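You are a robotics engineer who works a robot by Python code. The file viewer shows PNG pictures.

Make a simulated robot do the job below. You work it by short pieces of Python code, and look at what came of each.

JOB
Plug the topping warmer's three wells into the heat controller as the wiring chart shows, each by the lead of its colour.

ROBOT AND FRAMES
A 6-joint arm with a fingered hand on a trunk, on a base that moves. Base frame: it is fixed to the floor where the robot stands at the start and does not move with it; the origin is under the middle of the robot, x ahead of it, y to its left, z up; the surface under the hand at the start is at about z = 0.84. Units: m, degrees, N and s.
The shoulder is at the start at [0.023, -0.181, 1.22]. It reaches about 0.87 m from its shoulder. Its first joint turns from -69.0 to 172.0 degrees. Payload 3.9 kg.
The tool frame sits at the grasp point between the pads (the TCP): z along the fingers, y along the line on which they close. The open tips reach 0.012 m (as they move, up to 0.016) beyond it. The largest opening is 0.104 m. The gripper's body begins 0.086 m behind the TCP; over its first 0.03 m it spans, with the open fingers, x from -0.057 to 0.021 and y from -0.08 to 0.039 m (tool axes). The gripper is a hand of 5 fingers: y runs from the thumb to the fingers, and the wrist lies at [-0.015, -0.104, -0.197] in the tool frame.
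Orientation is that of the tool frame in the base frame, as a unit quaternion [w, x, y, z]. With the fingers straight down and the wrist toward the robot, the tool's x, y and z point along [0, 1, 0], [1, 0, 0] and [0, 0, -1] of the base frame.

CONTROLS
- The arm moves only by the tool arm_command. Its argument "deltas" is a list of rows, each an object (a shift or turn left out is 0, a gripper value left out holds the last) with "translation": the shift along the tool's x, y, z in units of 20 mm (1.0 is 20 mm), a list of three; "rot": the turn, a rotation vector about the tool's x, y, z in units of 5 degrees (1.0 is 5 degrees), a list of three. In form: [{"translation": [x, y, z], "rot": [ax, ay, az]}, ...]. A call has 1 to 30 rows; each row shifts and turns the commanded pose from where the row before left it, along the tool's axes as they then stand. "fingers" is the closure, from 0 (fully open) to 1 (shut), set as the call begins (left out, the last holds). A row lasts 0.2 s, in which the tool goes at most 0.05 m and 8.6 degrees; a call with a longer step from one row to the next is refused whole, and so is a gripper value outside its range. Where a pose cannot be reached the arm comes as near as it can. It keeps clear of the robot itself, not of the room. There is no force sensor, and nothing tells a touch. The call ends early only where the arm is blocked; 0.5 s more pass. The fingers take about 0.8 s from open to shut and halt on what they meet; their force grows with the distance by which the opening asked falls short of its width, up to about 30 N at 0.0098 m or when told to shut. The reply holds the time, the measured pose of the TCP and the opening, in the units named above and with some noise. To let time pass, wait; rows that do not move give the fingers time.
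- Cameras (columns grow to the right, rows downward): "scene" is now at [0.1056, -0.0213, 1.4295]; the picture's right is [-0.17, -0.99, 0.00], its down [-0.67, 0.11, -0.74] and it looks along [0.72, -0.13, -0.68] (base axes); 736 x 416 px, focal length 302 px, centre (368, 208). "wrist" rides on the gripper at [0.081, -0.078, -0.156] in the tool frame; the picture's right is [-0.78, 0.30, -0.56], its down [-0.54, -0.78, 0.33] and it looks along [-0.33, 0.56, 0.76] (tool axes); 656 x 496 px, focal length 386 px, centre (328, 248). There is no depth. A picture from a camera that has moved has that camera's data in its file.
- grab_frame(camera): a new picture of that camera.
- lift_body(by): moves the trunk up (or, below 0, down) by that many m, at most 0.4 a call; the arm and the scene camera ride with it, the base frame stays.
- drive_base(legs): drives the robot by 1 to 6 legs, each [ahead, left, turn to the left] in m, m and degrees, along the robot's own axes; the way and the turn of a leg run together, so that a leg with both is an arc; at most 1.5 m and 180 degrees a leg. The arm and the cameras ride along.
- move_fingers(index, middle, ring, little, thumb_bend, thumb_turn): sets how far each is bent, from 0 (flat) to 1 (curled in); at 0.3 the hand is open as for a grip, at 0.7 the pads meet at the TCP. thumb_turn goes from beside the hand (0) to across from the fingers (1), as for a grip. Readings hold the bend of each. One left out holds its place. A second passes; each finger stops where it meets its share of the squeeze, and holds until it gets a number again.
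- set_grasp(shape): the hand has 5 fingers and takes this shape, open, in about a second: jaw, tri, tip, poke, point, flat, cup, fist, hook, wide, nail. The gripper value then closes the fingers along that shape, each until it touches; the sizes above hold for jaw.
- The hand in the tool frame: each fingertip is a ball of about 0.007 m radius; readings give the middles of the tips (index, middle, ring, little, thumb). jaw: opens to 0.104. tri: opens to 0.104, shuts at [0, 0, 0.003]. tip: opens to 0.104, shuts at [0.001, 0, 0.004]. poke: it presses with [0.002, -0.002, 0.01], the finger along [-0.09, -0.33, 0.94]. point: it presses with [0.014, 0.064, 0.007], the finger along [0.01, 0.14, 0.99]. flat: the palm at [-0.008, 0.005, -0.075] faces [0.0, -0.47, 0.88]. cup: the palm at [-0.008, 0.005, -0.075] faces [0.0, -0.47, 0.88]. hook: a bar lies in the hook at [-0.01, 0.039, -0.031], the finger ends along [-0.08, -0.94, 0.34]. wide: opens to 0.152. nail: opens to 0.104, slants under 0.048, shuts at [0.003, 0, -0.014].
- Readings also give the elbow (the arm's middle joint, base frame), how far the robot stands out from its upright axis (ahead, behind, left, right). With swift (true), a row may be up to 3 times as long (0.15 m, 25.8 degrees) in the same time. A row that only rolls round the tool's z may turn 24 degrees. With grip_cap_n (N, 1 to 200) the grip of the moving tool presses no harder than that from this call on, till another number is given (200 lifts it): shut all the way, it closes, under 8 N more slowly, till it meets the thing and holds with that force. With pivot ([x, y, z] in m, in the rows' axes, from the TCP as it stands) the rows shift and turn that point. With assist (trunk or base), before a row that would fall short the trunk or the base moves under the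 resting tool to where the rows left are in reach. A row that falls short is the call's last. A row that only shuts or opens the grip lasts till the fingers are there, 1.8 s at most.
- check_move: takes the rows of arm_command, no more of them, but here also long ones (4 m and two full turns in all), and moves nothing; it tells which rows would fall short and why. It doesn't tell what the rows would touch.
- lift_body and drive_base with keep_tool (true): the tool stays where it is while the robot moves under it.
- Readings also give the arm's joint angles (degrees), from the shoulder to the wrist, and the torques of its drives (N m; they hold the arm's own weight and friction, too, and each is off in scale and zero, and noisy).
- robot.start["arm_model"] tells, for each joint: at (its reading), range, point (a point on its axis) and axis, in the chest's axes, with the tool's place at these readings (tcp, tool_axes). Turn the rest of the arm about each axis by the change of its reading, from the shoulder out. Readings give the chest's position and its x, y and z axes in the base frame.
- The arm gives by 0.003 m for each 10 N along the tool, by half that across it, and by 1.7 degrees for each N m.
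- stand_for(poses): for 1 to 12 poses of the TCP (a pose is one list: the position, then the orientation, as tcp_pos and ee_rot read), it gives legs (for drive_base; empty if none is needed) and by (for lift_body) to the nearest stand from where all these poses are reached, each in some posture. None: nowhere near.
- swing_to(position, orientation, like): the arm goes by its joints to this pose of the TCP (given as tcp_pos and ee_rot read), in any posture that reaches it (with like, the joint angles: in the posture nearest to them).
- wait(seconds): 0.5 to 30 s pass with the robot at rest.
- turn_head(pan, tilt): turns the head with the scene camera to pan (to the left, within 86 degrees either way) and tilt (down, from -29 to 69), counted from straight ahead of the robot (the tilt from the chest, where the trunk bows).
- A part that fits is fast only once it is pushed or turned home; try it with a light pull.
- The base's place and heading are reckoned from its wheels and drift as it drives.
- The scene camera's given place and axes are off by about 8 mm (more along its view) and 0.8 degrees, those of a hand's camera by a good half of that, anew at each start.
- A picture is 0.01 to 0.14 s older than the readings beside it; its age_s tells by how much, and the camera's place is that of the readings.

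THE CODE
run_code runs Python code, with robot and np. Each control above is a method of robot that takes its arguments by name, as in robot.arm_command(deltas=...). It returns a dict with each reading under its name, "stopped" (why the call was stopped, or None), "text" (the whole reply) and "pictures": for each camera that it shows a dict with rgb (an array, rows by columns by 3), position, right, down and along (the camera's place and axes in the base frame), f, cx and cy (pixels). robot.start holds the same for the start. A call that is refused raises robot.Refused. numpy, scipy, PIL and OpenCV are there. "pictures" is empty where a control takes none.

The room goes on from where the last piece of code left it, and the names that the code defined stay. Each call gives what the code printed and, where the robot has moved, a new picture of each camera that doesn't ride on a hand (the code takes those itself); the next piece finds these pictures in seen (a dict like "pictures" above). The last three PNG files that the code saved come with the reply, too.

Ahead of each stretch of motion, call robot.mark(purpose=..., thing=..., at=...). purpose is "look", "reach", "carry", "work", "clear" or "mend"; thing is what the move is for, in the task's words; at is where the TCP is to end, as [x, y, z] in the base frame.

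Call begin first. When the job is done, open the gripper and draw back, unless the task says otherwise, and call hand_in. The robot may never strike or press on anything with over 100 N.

Request:
begin()

```text
The code runs in /workdir/runs/start0.
time_s: 0.0
tcp_pos: [0.4479, -0.4141, 1.1444]
ee_rot: [-0.001, 0.707, 0.707, 0.0]
opening: 0.1036
shape: jaw
bend: [0.3, 0.3, 0.3, 0.3, 0.3, 0.97]
fingertips: [[0.0062, 0.058, 0.0028], [-0.0105, 0.0591, 0.0041], [-0.0279, 0.0596, -0.0001], [-0.0433, 0.0574, -0.0187], [-0.0004, -0.0592, 0.0017]]
joint angles: [36.2, 68.5, 0.0, 120.5, 69.5, -97.7, 28.3]
joint torques: [8.3, 10.57, 0.14, 0.79, -0.98, 0.7, 0.01]
elbow: [0.1154, -0.4869, 1.1346]
trunk travel left (down, up): [-0.325, 0.132]
robot x, y, heading: [0.0004, -0.0011, -0.1]
stands out: [0.524, 0.284, 0.284, 0.571]
chest position: [-0.0164, -0.0034, 1.2211]
chest axes: [[0.9988, 0.0002, -0.0481], [0.0, 1.0, 0.0039], [0.0481, -0.0038, 0.9988]]
head pan, tilt: [-9.8, 39.8]
at 0 s; pictures: scene
```

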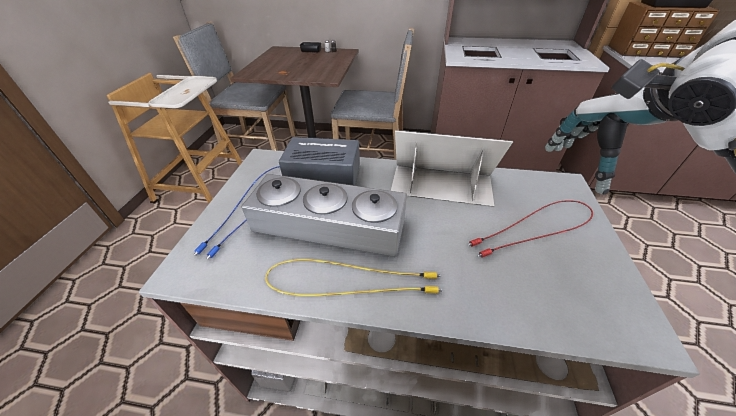

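```python
from PIL import Image
import cv2, json
print(robot.start.keys())
for k,v in robot.start.items():
    if k not in('pictures','text'): print(k, v)
p=robot.start['pictures']['scene']
print({k:v for k,v in p.items() if k!='rgb'})
im=Image.fromarray(p['rgb'])
im.crop((180,110,620,320)).resize((1760,840),Image.LANCZOS).save('a.png')
w=robot.grab_frame(camera='wrist')
print(w.keys())
pw=w['pictures']['wrist']
Image.fromarray(pw['rgb']).save('w.png')
print({k:v for k,v in pw.items() if k!='rgb'})
```

```text
dict_keys(['stopped', 'text', 'time_s', 'tcp_pos', 'ee_rot', 'opening', 'shape', 'bend', 'fingertips', 'joint angles', 'joint torques', 'elbow', 'trunk travel left (down, up)', 'robot x, y, heading', 'stands out', 'chest position', 'chest axes', 'head pan, tilt', 'pictures', 'arm_model'])
stopped None
time_s 0.0
tcp_pos [0.4479, -0.4141, 1.1444]
ee_rot [-0.001, 0.707, 0.707, 0.0]
opening 0.1036
shape jaw
bend [0.3, 0.3, 0.3, 0.3, 0.3, 0.97]
fingertips [[0.0062, 0.058, 0.0028], [-0.0105, 0.0591, 0.0041], [-0.0279, 0.0596, -0.0001], [-0.0433, 0.0574, -0.0187], [-0.0004, -0.0592, 0.0017]]
joint angles [36.2, 68.5, 0.0, 120.5, 69.5, -97.7, 28.3]
joint torques [8.3, 10.57, 0.14, 0.79, -0.98, 0.7, 0.01]
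elbow [0.1154, -0.4869, 1.1346]
trunk travel left (down, up) [-0.325, 0.132]
robot x, y, heading [0.0004, -0.0011, -0.1]
stands out [0.524, 0.284, 0.284, 0.571]
chest position [-0.0164, -0.0034, 1.2211]
chest axes [[0.9988, 0.0002, -0.0481], [0.0, 1.0, 0.0039], [0.0481, -0.0038, 0.9988]]
head pan, tilt [-9.8, 39.8]
arm_model {'at': [36.23, 68.51, 0.0, 120.46, 69.45, -97.71, 28.31], 'range': [[-66.0, 170.0], [-23.0, 147.0], [0.0, 0.0], [2.0, 144.0], [-164.0, 164.0], [-115.0, 115.0], [-172.0, 172.0]], 'point': [[0.039, -0.1069, 0.0015], [0.039, -0.1766, 0.0017], [0.0605, -0.2691, -0.0272], [0.1348, -0.4848, -0.0772], [0.2093, -0.4628, -0.0119], [0.3524, -0.4194, 0.1428], [0.3876, -0.4196, 0.1005]], 'axis': [[-0.0002, -1.0, 0.0038], [-0.8062, -0.0021, -0.5917], [0.0, 0.0, 0.0], [-0.5506, -0.3634, 0.7515], [0.5851, 0.4741, 0.6579], [0.3643, -0.8785, 0.3091], [0.6394, -0.0054, -0.7688]], 'slides': [False, False, False, False, False, False, False], 'tcp': [0.4662, -0.4057, -0.0494], 'tool_axes': [[0.0003, 1.0, -0.0067], [0.9988, 0.0, 0.048], [0.048, -0.0067, -0.9988]]}
{'position': array([ 0.1056, -0.0213,  1.4295]), 'right': array([-0.1697, -0.9855,  0.0044]), 'down': array([-0.6675,  0.1117, -0.7361]), 'along': array([ 0.725 , -0.1279, -0.6768]), 'f': 302.5, 'cx': 368.0, 'cy': 208.0, 'age_s': 0.106}
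dict_keys(['stopped', 'text', 'taken', 'pictures'])
{'position': array([ 0.3712, -0.3319,  1.2996]), 'right': array([ 0.296 , -0.7762,  0.5567]), 'down': array([-0.7776, -0.5342, -0.3314]), 'along': array([ 0.5546, -0.3348, -0.7618]), 'f': 385.9, 'cx': 328.0, 'cy': 248.0, 'age_s': 0.117}
at 0 s; pictures: a.png, w.png
```

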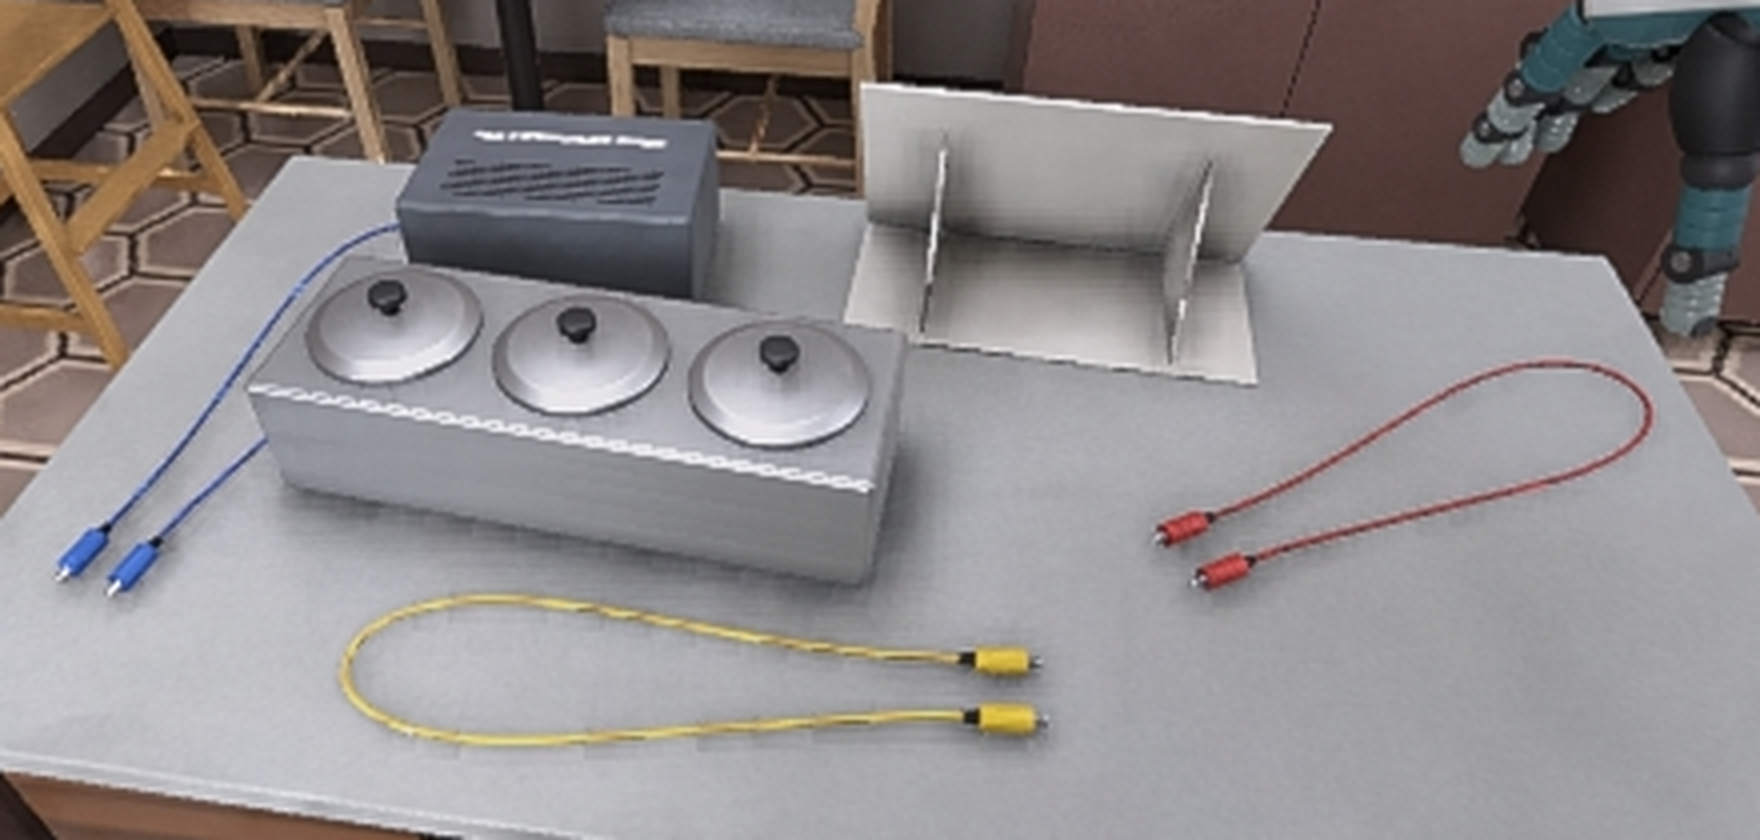

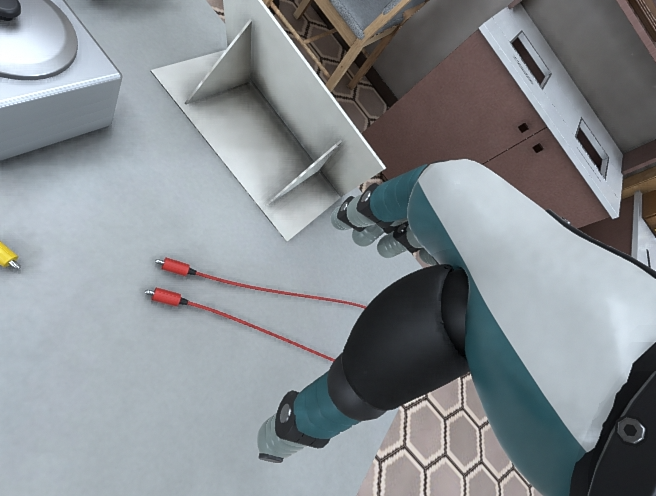

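```python
from scipy.spatial.transform import Rotation as Rot
def ray(p,u,v):
    d=np.array(p['along'])+np.array(p['right'])*(u-p['cx'])/p['f']+np.array(p['down'])*(v-p['cy'])/p['f']
    return d/np.linalg.norm(d)
def hit(p,u,v,z=0.84):
    d=ray(p,u,v); o=np.array(p['position']); return o+d*(z-o[2])/d[2]
def proj(p,X):
    d=np.array(X)-np.array(p['position']); z=d@np.array(p['along'])
    return np.array([p['cx']+p['f']*(d@np.array(p['right']))/z,p['cy']+p['f']*(d@np.array(p['down']))/z])
np.set_printoptions(precision=4,suppress=True)
P0=p
for n,(u,v) in dict(cNL=(140,291),cFL=(253,149),cFR=(581,174),cNR=(698,372),b1=(201,247),b2=(214,251),y1=(431,275),y2=(432,290),r1=(476,242),r2=(486,252),wNL=(251,231),wNR=(396,256),stNL=(391,190),stNR=(494,205), rloop=(592,210),yloop=(266,277)).items():
    print(n,hit(p,u,v))
for n,(u,v) in dict(hc1=(153,201),hc2=(213,200),hc3=(241,163),wall1=(120,220),wall0=(0,325),wall2=(215,135),cab1=(560,170),cab2=(736,203),cab3=(590,187),chair=(336,150),ch2=(272,150),post=(312,140)).items():
    print(n,hit(p,u,v,0))
Image.fromarray(p['rgb']).resize((1840,1040),Image.LANCZOS).save('a.png')
```

```text
cNL [0.5532 0.4101 0.84  ]
cFL [1.1192 0.2266 0.84  ]
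cFR [ 0.7844 -0.8536  0.84  ]
cNR [ 0.2036 -0.6501  0.84  ]
b1 [0.6635 0.3066 0.84  ]
b2 [0.6446 0.2718 0.84  ]
y1 [ 0.4863 -0.238   0.84  ]
y2 [ 0.4478 -0.2274  0.84  ]
r1 [ 0.564  -0.3847  0.84  ]
r2 [ 0.529  -0.3952  0.84  ]
wNL [0.6994 0.1888 0.84  ]
wNR [ 0.554 -0.171  0.84 ]
stNL [ 0.8061 -0.2165  0.84  ]
stNR [ 0.6892 -0.4976  0.84  ]
rloop [ 0.6226 -0.7659  0.84  ]
yloop [0.5445 0.1388 0.84  ]
hc1 [1.9624 1.2078 0.    ]
hc2 [1.9036 0.7895 0.    ]
hc3 [2.3549 0.6549 0.    ]
wall1 [1.793  1.3576 0.    ]
wall0 [1.101 1.626 0.   ]
wall2 [2.8766 0.9583 0.    ]
cab1 [ 1.8291 -1.9078  0.    ]
cab2 [ 1.2539 -2.9021  0.    ]
cab3 [ 1.591  -1.9938  0.    ]
chair [ 2.4278 -0.1415  0.    ]
ch2 [2.5193 0.4137 0.    ]
post [2.6357 0.0608 0.    ]
at 0 s; pictures: a.png
```

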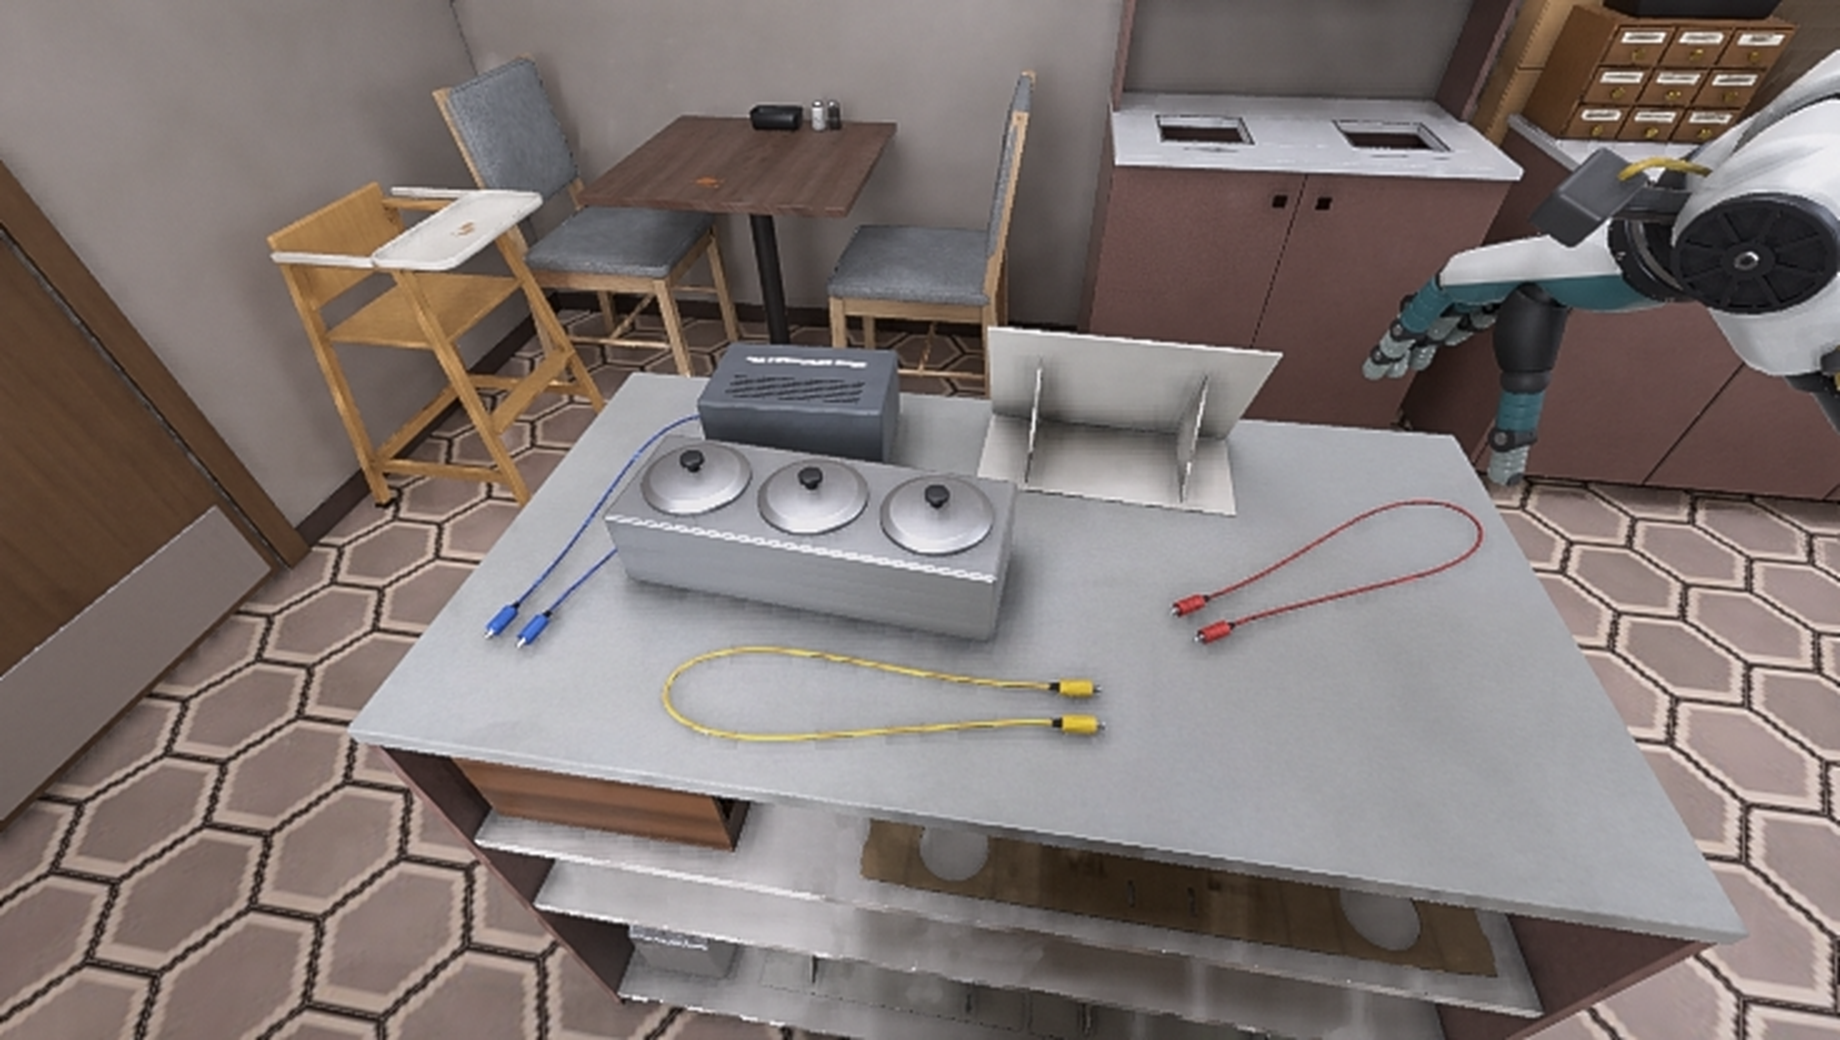

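```python
robot.mark(purpose="look", thing="way round the counter", at=[0.4479,-0.4141,1.1444])
r=robot.turn_head(pan=65,tilt=45)
print(r['text'])
```

```text
time_s: 1.9
tcp_pos: [0.4482, -0.4137, 1.1443]
ee_rot: [-0.001, 0.707, 0.707, 0.0]
opening: 0.1036
shape: jaw
bend: [0.3, 0.3, 0.3, 0.3, 0.3, 0.97]
fingertips: [[0.0062, 0.058, 0.0028], [-0.0105, 0.0591, 0.0041], [-0.0279, 0.0596, -0.0001], [-0.0433, 0.0574, -0.0187], [-0.0004, -0.0592, 0.0017]]
joint angles: [36.4, 68.2, 0.0, 120.4, 69.3, -98.0, 28.2]
joint torques: [8.46, 11.14, 0.17, 0.87, -1.01, 0.69, 0.02]
elbow: [0.1165, -0.491, 1.1364]
trunk travel left (down, up): [-0.325, 0.132]
robot x, y, heading: [0.0004, -0.0011, -0.1]
stands out: [0.524, 0.284, 0.284, 0.57]
chest position: [-0.0164, -0.0033, 1.2211]
chest axes: [[0.9988, 0.0002, -0.0481], [0.0, 1.0, 0.0038], [0.0481, -0.0038, 0.9988]]
head pan, tilt: [65.0, 45.0]
at 2 s; pictures: scene
```

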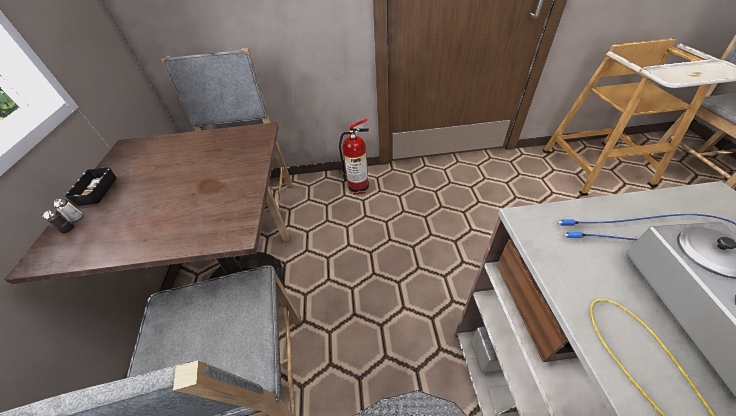

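```python
p=seen['scene']; P1=p
O=np.array([0.5532,0.4101]); a=np.radians(-18.2); U=np.array([np.cos(a),np.sin(a)]); V=np.array([-U[1],U[0]])
def uv(X): d=np.array(X)[:2]-O; return np.array([d@U,d@V])
for n,(u,v,z) in dict(cNL=(499,209,.84),cFL=(722,181,.84),cbase=(457,333,0),tab1=(277,123,.75),tab2=(256,250,.75),tab3=(6,279,.75),chleg=(286,240,0),chleg2=(289,186,0),seat1=(273,266,.46),seat2=(281,400,.46),back=(188,365,.9),leg=(297,322,0),ext=(358,192,0),door=(392,161,0),door2=(510,149,0),hc1=(547,151,0),hc2=(583,194,0),hc3=(653,187,0)).items():
    X=hit(p,u,v,z); print(n,X,uv(X))
print(uv([0,0]))
```

```text
cNL [0.5678 0.4363 0.84  ] [0.0057 0.0294]
cFL [1.1649 0.2442 0.84  ] [0.633  0.0335]
cbase [ 0.6005  0.4313 -0.    ] [0.0383 0.0349]
tab1 [0.1639 1.3301 0.75  ] [-0.6572  0.7524]
tab2 [-0.048   0.6754  0.75  ] [-0.6539  0.0642]
tab3 [-0.68    0.8889  0.75  ] [-1.3211  0.0697]
chleg [0.0212 1.3353 0.    ] [-0.7944  0.7127]
chleg2 [0.1639 1.8105 0.    ] [-0.8072  1.2088]
seat1 [-0.0456  0.8272  0.46  ] [-0.6991  0.2092]
seat2 [-0.1235  0.3772  0.46  ] [-0.6326 -0.2426]
back [-0.1719  0.3556  0.9   ] [-0.6718 -0.2782]
leg [-0.0572  0.8118  0.    ] [-0.7053  0.191 ]
ext [0.5783 1.5208 0.    ] [-0.3231  1.063 ]
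door [0.9498 1.7178 0.    ] [-0.0317  1.3661]
door2 [1.8273 1.416  0.    ] [0.8962 1.3536]
hc1 [2.0495 1.2644 0.    ] [1.1546 1.2789]
hc2 [1.88   0.8127 0.    ] [1.1347 0.7969]
hc3 [2.3281 0.6527 0.    ] [1.6103 0.7849]
[-0.3974 -0.5624]
at 2 s; pictures: none, as the robot has not moved
```

```python
robot.mark(purpose="look", thing="way round the counter", at=[0.4479,-0.4141,1.1444])
r=robot.turn_head(pan=-86,tilt=45)
print(r['text'])
```

```text
time_s: 4.6
tcp_pos: [0.4477, -0.4139, 1.1442]
ee_rot: [-0.001, 0.707, 0.707, 0.0]
opening: 0.1036
shape: jaw
bend: [0.3, 0.3, 0.3, 0.3, 0.3, 0.97]
fingertips: [[0.0062, 0.058, 0.0028], [-0.0105, 0.0591, 0.0041], [-0.0279, 0.0596, -0.0001], [-0.0433, 0.0574, -0.0187], [-0.0004, -0.0592, 0.0017]]
joint angles: [36.1, 68.6, 0.0, 120.5, 69.6, -97.6, 28.4]
joint torques: [8.14, 10.99, 0.24, 0.84, -1.01, 0.71, 0.03]
elbow: [0.1174, -0.4887, 1.1356]
trunk travel left (down, up): [-0.325, 0.132]
robot x, y, heading: [0.0004, -0.0011, -0.1]
stands out: [0.524, 0.284, 0.284, 0.571]
chest position: [-0.0164, -0.0035, 1.2211]
chest axes: [[0.9988, 0.0002, -0.0481], [0.0, 1.0, 0.0039], [0.0481, -0.0039, 0.9988]]
head pan, tilt: [-85.9, 45.0]
at 5 s; pictures: scene
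```

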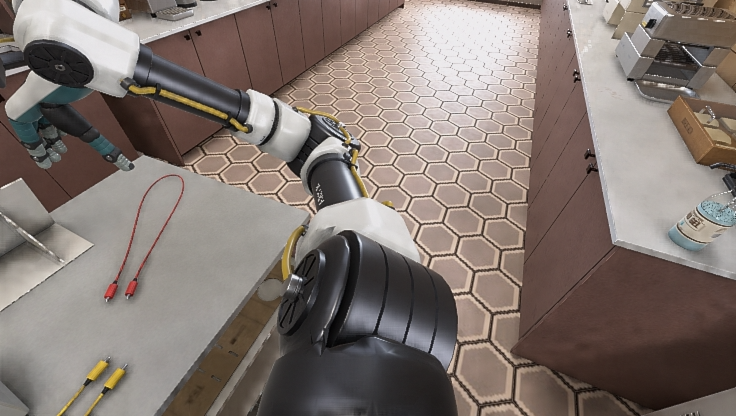

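```python
p=seen['scene']; P2=p
for n,(u,v,z) in dict(cNR=(310,211,.84),cFR=(142,155,.84),bc0=(511,350,0),bc1=(521,330,0),bc2=(527,200,0),bctop=(612,244,.9),bctop2=(736,278,.9),bctop3=(567,5,.9),cab=(184,165,0),cab2=(182,152,0),cab3=(282,86,0),cab4=(404,6,0)).items():
    X=hit(p,u,v,z); print(n,X,uv(X))
```

```text
cNR [ 0.1863 -0.6413  0.84  ] [-0.0202 -1.1134]
cFR [ 0.7465 -0.8169  0.84  ] [ 0.5669 -1.1052]
bc0 [-0.6713 -0.659   0.    ] [-0.8293 -1.398 ]
bc1 [-0.7455 -0.7591  0.    ] [-0.8686 -1.5164]
bc2 [-1.0557 -1.7119  0.    ] [-0.8656 -2.5184]
bctop [-0.5329 -0.563   0.9   ] [-0.7278 -1.2636]
bctop2 [-0.7616 -0.4969  0.9   ] [-0.9658 -1.2723]
bctop3 [-1.4309 -3.1512  0.9   ] [-0.7726 -4.0029]
cab [ 1.4308 -1.7797  0.    ] [ 1.5177 -1.8061]
cab2 [ 1.5234 -1.9317  0.    ] [ 1.6531 -1.9216]
cab3 [ 1.096  -3.2056  0.    ] [ 1.645  -3.2653]
cab4 [-0.248  -7.1696  0.    ] [ 1.6063 -7.4508]
at 5 s; pictures: none, as the robot has not moved
```

```python
p=P0
def height(p,bot,top):
    B=hit(p,*bot); d=ray(p,*top); o=p['position']
    t=((B-o)[:2]@d[:2])/(d[:2]@d[:2]); return B,(o+t*d)[2]
B,h=height(p,(396,256),(398,232.5)); print(uv(B),h)
B,h2=height(p,(251,231.75),(242.5,207.5)); print(uv(B),h2)
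for q in [(242.5,207.5),(398,232.5),(407,193.75),(266,174.5)]: print(uv(hit(p,*q,h)))
for z in (0.93,0.95,0.97):
    print(z,[uv(hit(p,*q,z)) for q in [(279.5,161),(354,166),(359,140.5),(292,138)]])
print(uv(hit(p,359.5,169.5)))
for q in [(391,190),(494,205),(490,175),(397,165),(201,247),(214,251),(431,275),(432,290),(476,242),(486,252)]: print(q,uv(hit(p,*q)))
Image.fromarray(p['rgb']).crop((230,120,420,270)).resize((1520,1200),Image.BICUBIC).save('a.png')
```

```text
[ 0.1823 -0.5517] 0.9245446912284224
[ 0.2055 -0.1657] 0.9264431470218133
[ 0.2082 -0.1653]
[ 0.1823 -0.5506]
[ 0.3227 -0.5636]
[ 0.347 -0.169]
0.93 [array([ 0.4093, -0.1861]), array([ 0.4176, -0.4063]), array([ 0.5607, -0.3964]), array([ 0.5427, -0.1785])]
0.95 [array([ 0.3813, -0.2007]), array([ 0.3892, -0.412 ]), array([ 0.5266, -0.4026]), array([ 0.5094, -0.1933])]
0.97 [array([ 0.3533, -0.2152]), array([ 0.3609, -0.4178]), array([ 0.4925, -0.4087]), array([ 0.476 , -0.2082])]
[ 0.5279 -0.4023]
(391, 190) [ 0.436  -0.5162]
(494, 205) [ 0.4127 -0.8199]
(490, 175) [ 0.5628 -0.83  ]
(397, 165) [ 0.5734 -0.5242]
(201, 247) [ 0.1371 -0.0639]
(214, 251) [ 0.13   -0.1028]
(431, 275) [ 0.1389 -0.6366]
(432, 290) [ 0.099  -0.6386]
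(476, 242) [ 0.2585 -0.7516]
(486, 252) [ 0.2285 -0.7726]
at 5 s; pictures: a.png
```

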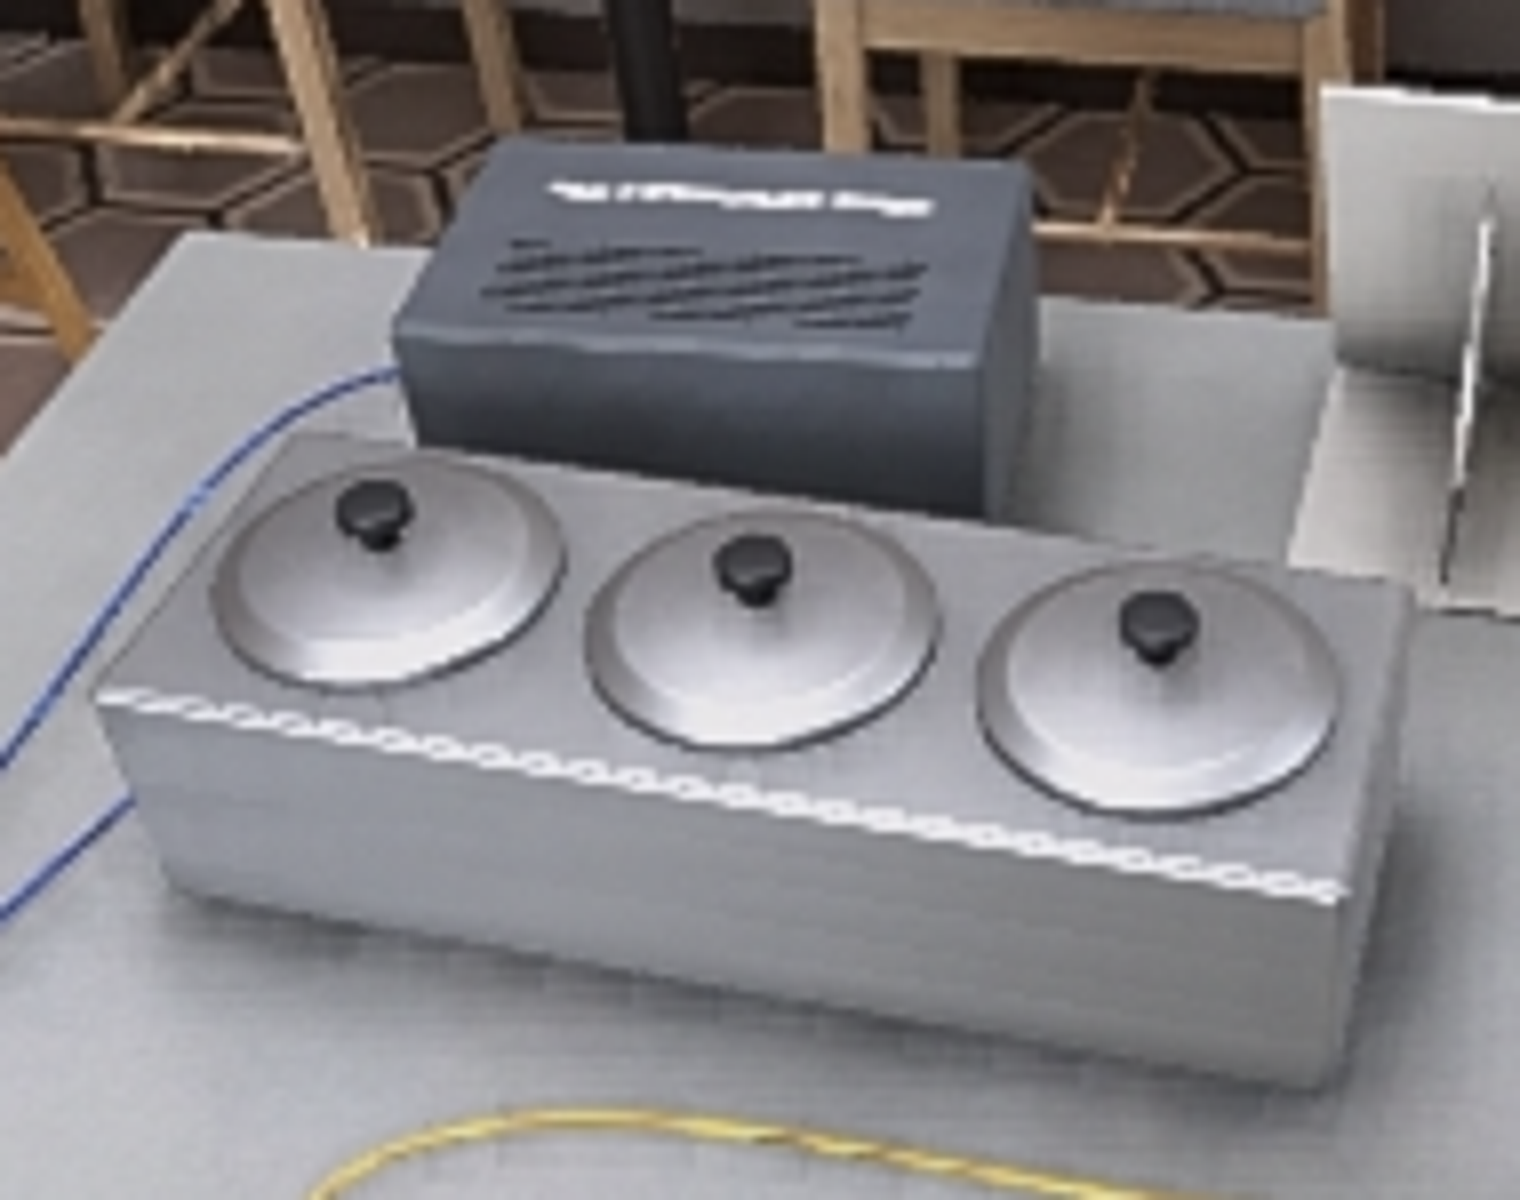

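```python
def xy(u,v): return O+u*U+v*V
A0=-18.2
def leg(p0,p1):
    # constant-twist leg from pose p0 to p1 (x,y,deg)
    d=np.array(p1[:2])-np.array(p0[:2]); th=np.radians(p1[2]-p0[2]); h=np.radians(p0[2])+th/2
    k=1 if abs(th)<1e-6 else (th/2)/np.sin(th/2)
    return [float(k*(np.cos(h)*d[0]+np.sin(h)*d[1])),float(k*(-np.sin(h)*d[0]+np.cos(h)*d[1])),float(np.degrees(th))]
def legs(start,wps):
    L=[];c=list(start)
    for u,v,h in wps:
        n=[*xy(u,v),h+A0]; n[2]=c[2]+((n[2]-c[2]+180)%360-180); L.append(leg(c,n)); c=n
    return L
def tcp_after(u,v,h,rel=(0.448,-0.413,1.144)):
    a=np.radians(h+A0); c=xy(u,v); return [float(c[0]+np.cos(a)*rel[0]-np.sin(a)*rel[1]),float(c[1]+np.sin(a)*rel[0]+np.cos(a)*rel[1]),rel[2]]
L=legs(r['robot x, y, heading'],[(-0.41,-1.12,28)]); print(L)
robot.mark(purpose="reach", thing="front of the heat controller", at=tcp_after(-0.41,-1.12,28))
r=robot.drive_base(legs=L); print(r['text']); print(uv(r['robot x, y, heading']))
```

```text
[[-0.2304854693149112, -0.5076955561273236, 9.900000000000006]]
time_s: 9.2
tcp_pos: [0.3078, -0.8703, 1.1444]
ee_rot: [-0.001, 0.652, 0.758, 0.001]
opening: 0.1036
shape: jaw
bend: [0.3, 0.3, 0.3, 0.3, 0.3, 0.97]
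fingertips: [[0.0062, 0.058, 0.0028], [-0.0105, 0.0591, 0.0041], [-0.0279, 0.0596, -0.0001], [-0.0433, 0.0574, -0.0187], [-0.0004, -0.0592, 0.0017]]
joint angles: [36.3, 68.5, 0.0, 120.7, 69.5, -97.8, 28.5]
joint torques: [8.3, 10.88, 0.14, 0.68, -1.02, 0.63, 0.01]
elbow: [-0.01, -0.9915, 1.1345]
trunk travel left (down, up): [-0.325, 0.132]
robot x, y, heading: [-0.1974, -0.5233, 8.7]
stands out: [0.523, 0.31, 0.293, 0.572]
chest position: [-0.2107, -0.5343, 1.2217]
chest axes: [[0.9879, 0.1472, -0.0479], [-0.1472, 0.9891, 0.0051], [0.0481, 0.002, 0.9988]]
head pan, tilt: [-85.9, 45.0]
[-0.4215 -1.1211]
at 9 s; pictures: scene
```

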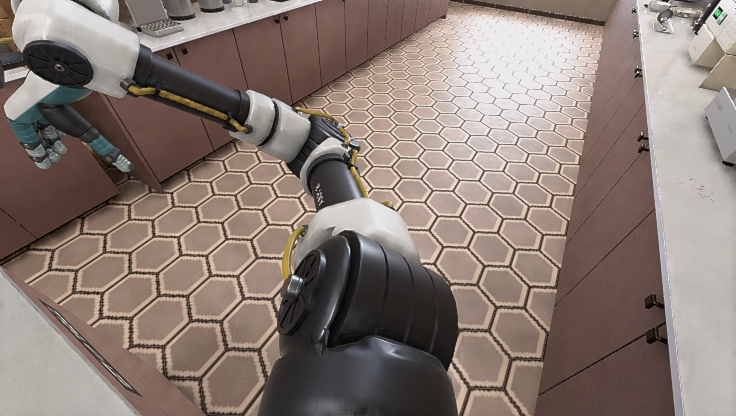

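```python
L=legs(r['robot x, y, heading'],[(-0.29,-1.44,52),(0.3,-1.58,90),(0.90,-1.45,130),(1.06,-1.05,165),(1.02,-0.55,180)]); print(L)
robot.mark(purpose="reach", thing="front of the heat controller", at=tcp_after(1.02,-0.55,180))
r=robot.drive_base(legs=L); print(r['text']); print(uv(r['robot x, y, heading']))
robot.mark(purpose="look", thing="wiring chart and sockets", at=r['tcp_pos'])
r=robot.turn_head(pan=0,tilt=42)
```

```text
[[-0.10186245741743336, -0.3324326794023138, 25.099999999999998], [0.060821217461342406, -0.6146387087849128, 38.0], [-0.08476293979575024, -0.6208088856760183, 40.0], [0.0812343804885507, -0.42997878910284437, 35.000000000000014], [0.10522112248147372, -0.491904956390096, 14.999999999999998]]
time_s: 27.1
tcp_pos: [1.0527, 0.1097, 1.1443]
ee_rot: [-0.001, -0.597, 0.802, -0.001]
opening: 0.1036
shape: jaw
bend: [0.3, 0.3, 0.3, 0.3, 0.3, 0.97]
fingertips: [[0.0062, 0.058, 0.0028], [-0.0105, 0.0591, 0.0041], [-0.0279, 0.0596, -0.0001], [-0.0433, 0.0574, -0.0187], [-0.0004, -0.0592, 0.0017]]
joint angles: [36.1, 68.7, 0.0, 120.4, 69.6, -97.5, 28.4]
joint torques: [8.31, 10.79, 0.24, 1.07, -1.05, 0.59, 0.06]
elbow: [1.3914, 0.0878, 1.1365]
trunk travel left (down, up): [-0.325, 0.132]
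robot x, y, heading: [1.3652, -0.4165, 163.3]
stands out: [0.524, 0.32, 0.284, 0.572]
chest position: [1.3804, -0.4151, 1.2214]
chest axes: [[-0.9573, 0.285, -0.0481], [-0.2856, -0.9583, 0.0042], [-0.0449, 0.0178, 0.9988]]
head pan, tilt: [-85.9, 45.0]
[ 1.0296 -0.5316]
at 29 s; pictures: scene
```

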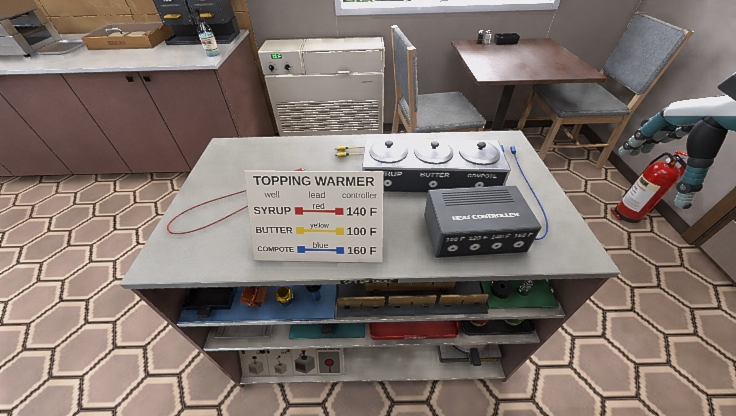

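```python
p=seen['scene']; P3=p
print({k:v for k,v in p.items() if k!='rgb'})
def avg(cam,n=6):
    ps=[robot.grab_frame(camera=cam)['pictures'][cam] for i in range(n)]
    q=dict(ps[-1]); q['rgb']=np.mean([x['rgb'].astype(float) for x in ps],0).round().astype(np.uint8)
    for k in ('position','right','down','along'): q[k]=np.mean([x[k] for x in ps],0)
    return q
def crop(p,box,s,name='a.png',grid=None):
    im=Image.fromarray(p['rgb']).crop(box).resize((int((box[2]-box[0])*s),int((box[3]-box[1])*s)),Image.BICUBIC); im.save(name); return im
P3=avg('scene')
crop(P3,(320,120,570,290),7)
crop(P3,(150,150,400,290),6,'b.png')
W3=avg('wrist'); Image.fromarray(W3['rgb']).save('w.png')
```

```text
{'position': array([ 1.2636, -0.3799,  1.4262]), 'right': array([ 0.2862,  0.9582, -0.0038]), 'down': array([ 0.6728, -0.2038, -0.7112]), 'along': array([-0.6822,  0.2009, -0.703 ]), 'f': 302.5, 'cx': 368.0, 'cy': 208.0, 'age_s': 0.122}
at 29 s; pictures: a.png, b.png, w.png
```

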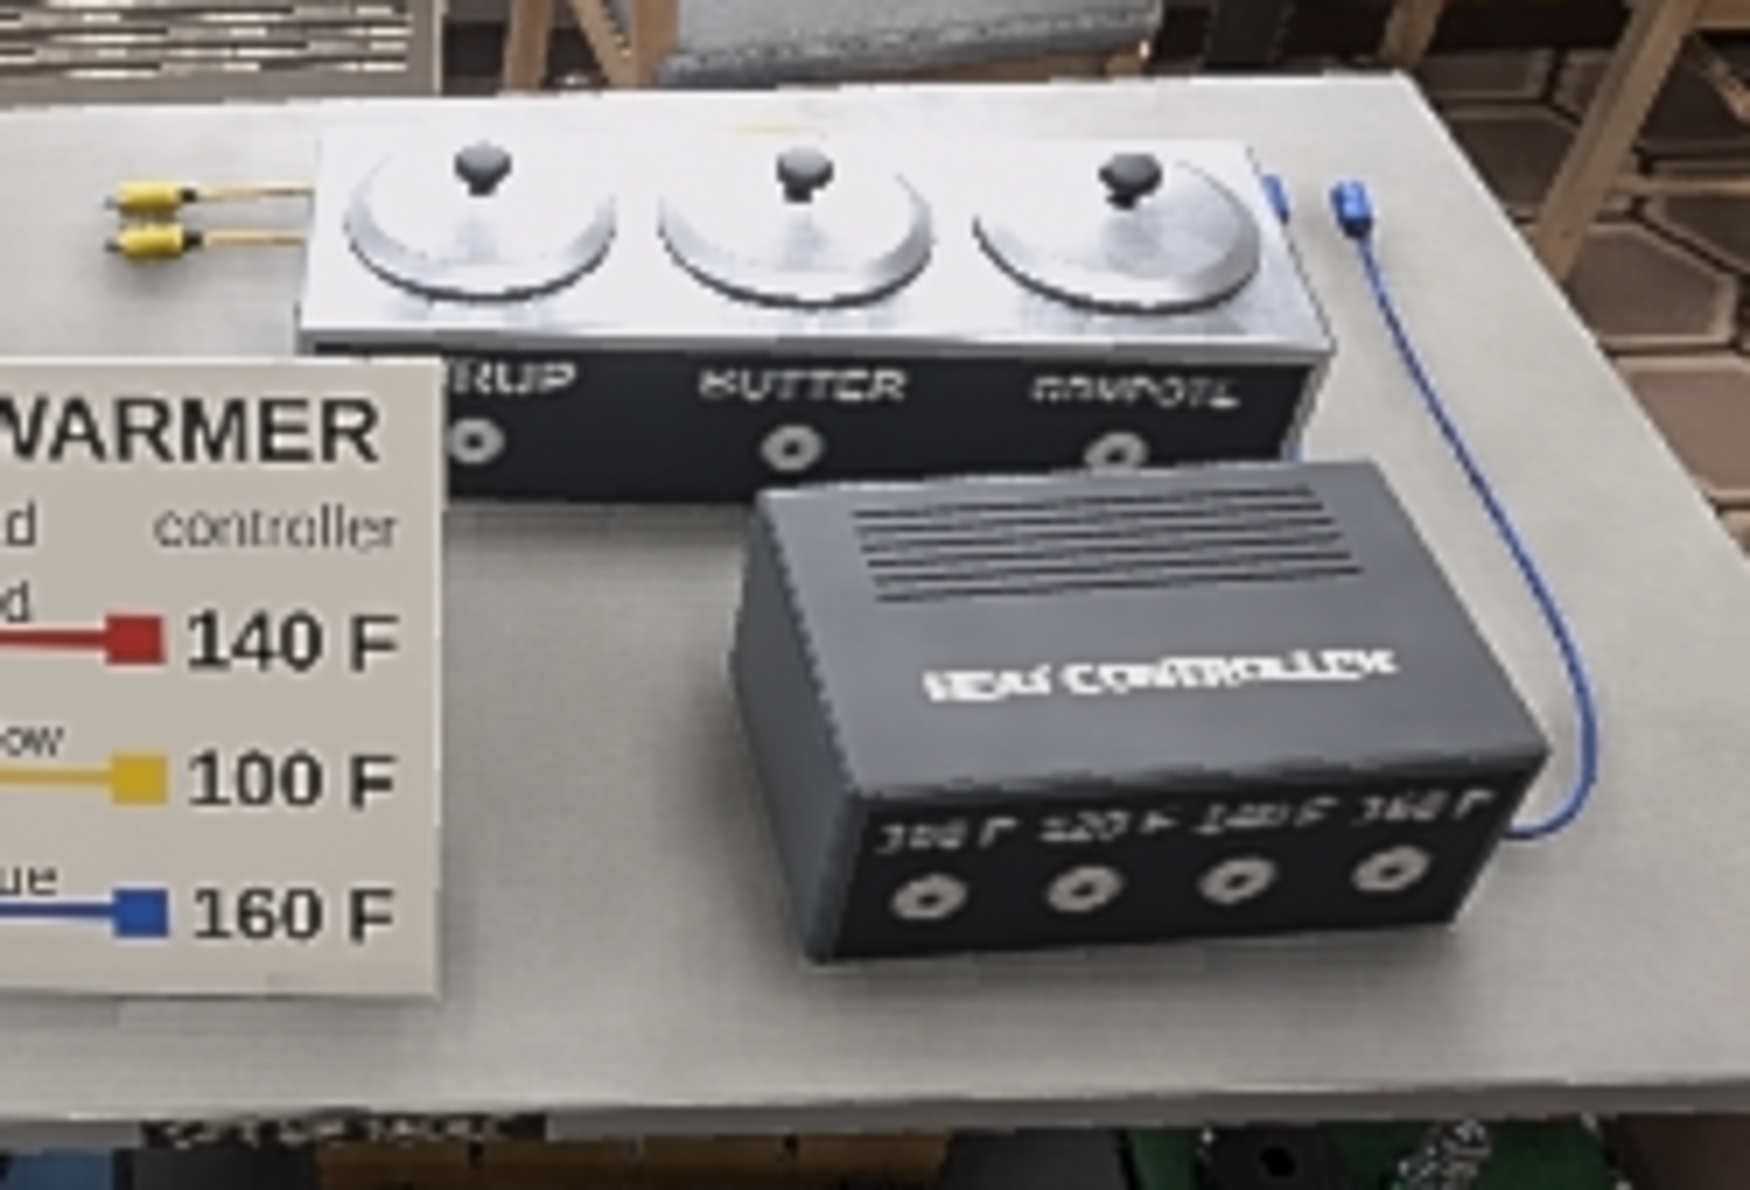

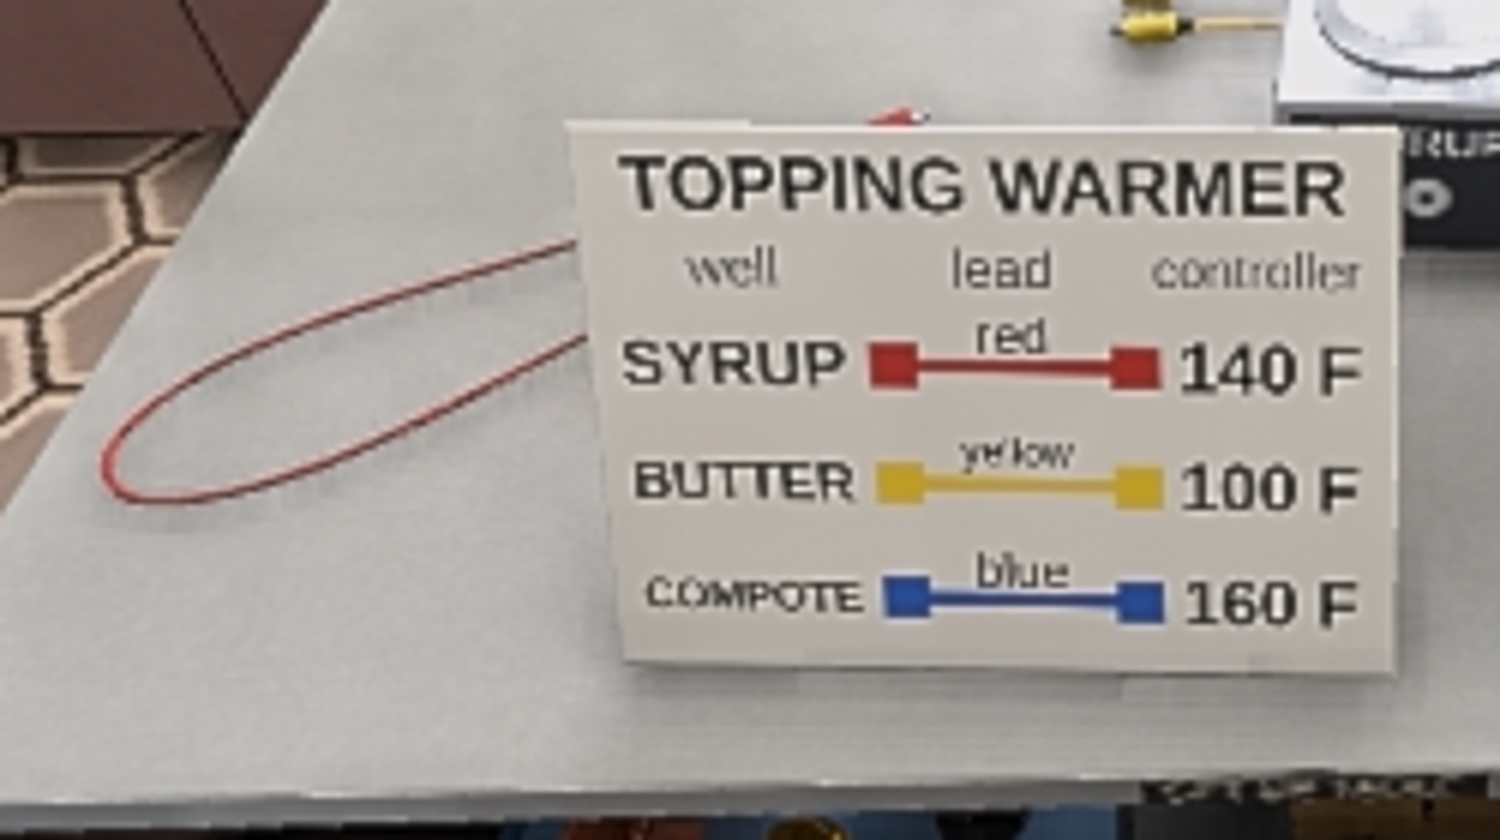

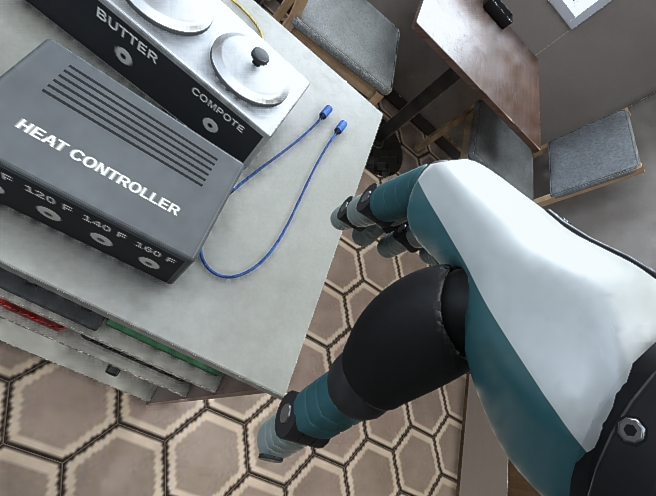

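```python
def tri(obs):
    A=np.zeros((3,3));b=np.zeros(3)
    for p,(u,v) in obs:
        d=ray(p,u,v);M=np.eye(3)-np.outer(d,d);A+=M;b+=M@np.array(p['position'])
    X=np.linalg.solve(A,b); return X,[np.round(proj(p,X)-np.array(q),1) for p,q in obs]
def s3(x,y): return (320+x/7,120+y/7)
crop(W3,(0,0,400,300),4.5,'a.png')
pairs=dict(but=(s3(792,448),(123.5,56)),com=(s3(1116,455),(210.5,125.5)),c120=(s3(1084,888),(50,213)),c140=(s3(1236,879),(101,239.5)),c160=(s3(1390,870),(149.5,263.5)),
 cTFR=(s3(1548,750),(192,259)),cTBR=(s3(1372,460),(243,164)),cTBL=(s3(757,490),(48,40)),cBFR=(s3(1452,920),(171,282)),knob=(s3(1130,172),(260,56)),wTFR=(s3(1333,345),(268,136)),tab=(s3(1405,72),(383,113)),tab2=((620,273),(286,397)),b1=(s3(1350,205),(341,127)))
for n,(a_,b_) in pairs.items():
    X,e=tri([(P3,a_),(W3,b_)]); print(n,X,uv(X),e)
for q in [(121,285),(620,273),(520.7,130.3),(213,138.5)]: print(uv(hit(P3,*q)))
```

```text
but [ 0.72   -0.037   0.9005] [ 0.2982 -0.3727] [array([0.3, 0.9]), array([ 0.5, -2.2])]
com [0.7652 0.0745 0.9056] [ 0.3062 -0.2526] [array([0.4, 1.1]), array([ 0.5, -2.5])]
c120 [ 0.9371 -0.0406  0.9001] [ 0.5054 -0.3083] [array([0.1, 0.2]), array([ 0. , -0.5])]
c140 [0.9496 0.0049 0.9027] [ 0.5031 -0.2611] [array([0.2, 0.3]), array([ 0. , -0.9])]
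c160 [0.9614 0.0516 0.9044] [ 0.4998 -0.2131] [array([0.3, 0.3]), array([-0. , -0.8])]
cTFR [0.9668 0.0799 0.9579] [ 0.496  -0.1846] [array([0.1, 0.1]), array([-0. , -0.2])]
cTBR [0.8435 0.1083 0.9602] [ 0.3701 -0.196 ] [array([0.4, 0.7]), array([ 0.3, -1.8])]
cTBL [ 0.7884 -0.0898  0.949 ] [ 0.3795 -0.4015] [array([0.4, 1.4]), array([ 0.6, -3.8])]
cBFR [0.9673 0.0803 0.8772] [ 0.4964 -0.184 ] [array([-0.2, -0.2]), array([-0. ,  0.5])]
knob [0.7    0.0973 0.9834] [ 0.2371 -0.2513] [array([0.3, 1.7]), array([ 1.4, -3.8])]
wTFR [0.7903 0.1305 0.9621] [ 0.3126 -0.1916] [array([0.6, 1.5]), array([ 0.9, -3.4])]
tab [0.539  0.3761 0.8854] [-0.0029 -0.0367] [array([0.3, 2. ]), array([ 1.7, -3.3])]
tab2 [1.0684 0.238  0.8698] [ 0.5432 -0.0025] [array([-0.9, -0.4]), array([0.4, 1.4])]
b1 [0.6293 0.2815 0.886 ] [ 0.1125 -0.0984] [array([0.5, 2. ]), array([ 1.4, -3.6])]
[ 0.5825 -1.0837]
[0.524 0.027]
[-0.0944  0.0081]
[-0.0141 -1.1154]
at 29 s; pictures: a.png
```

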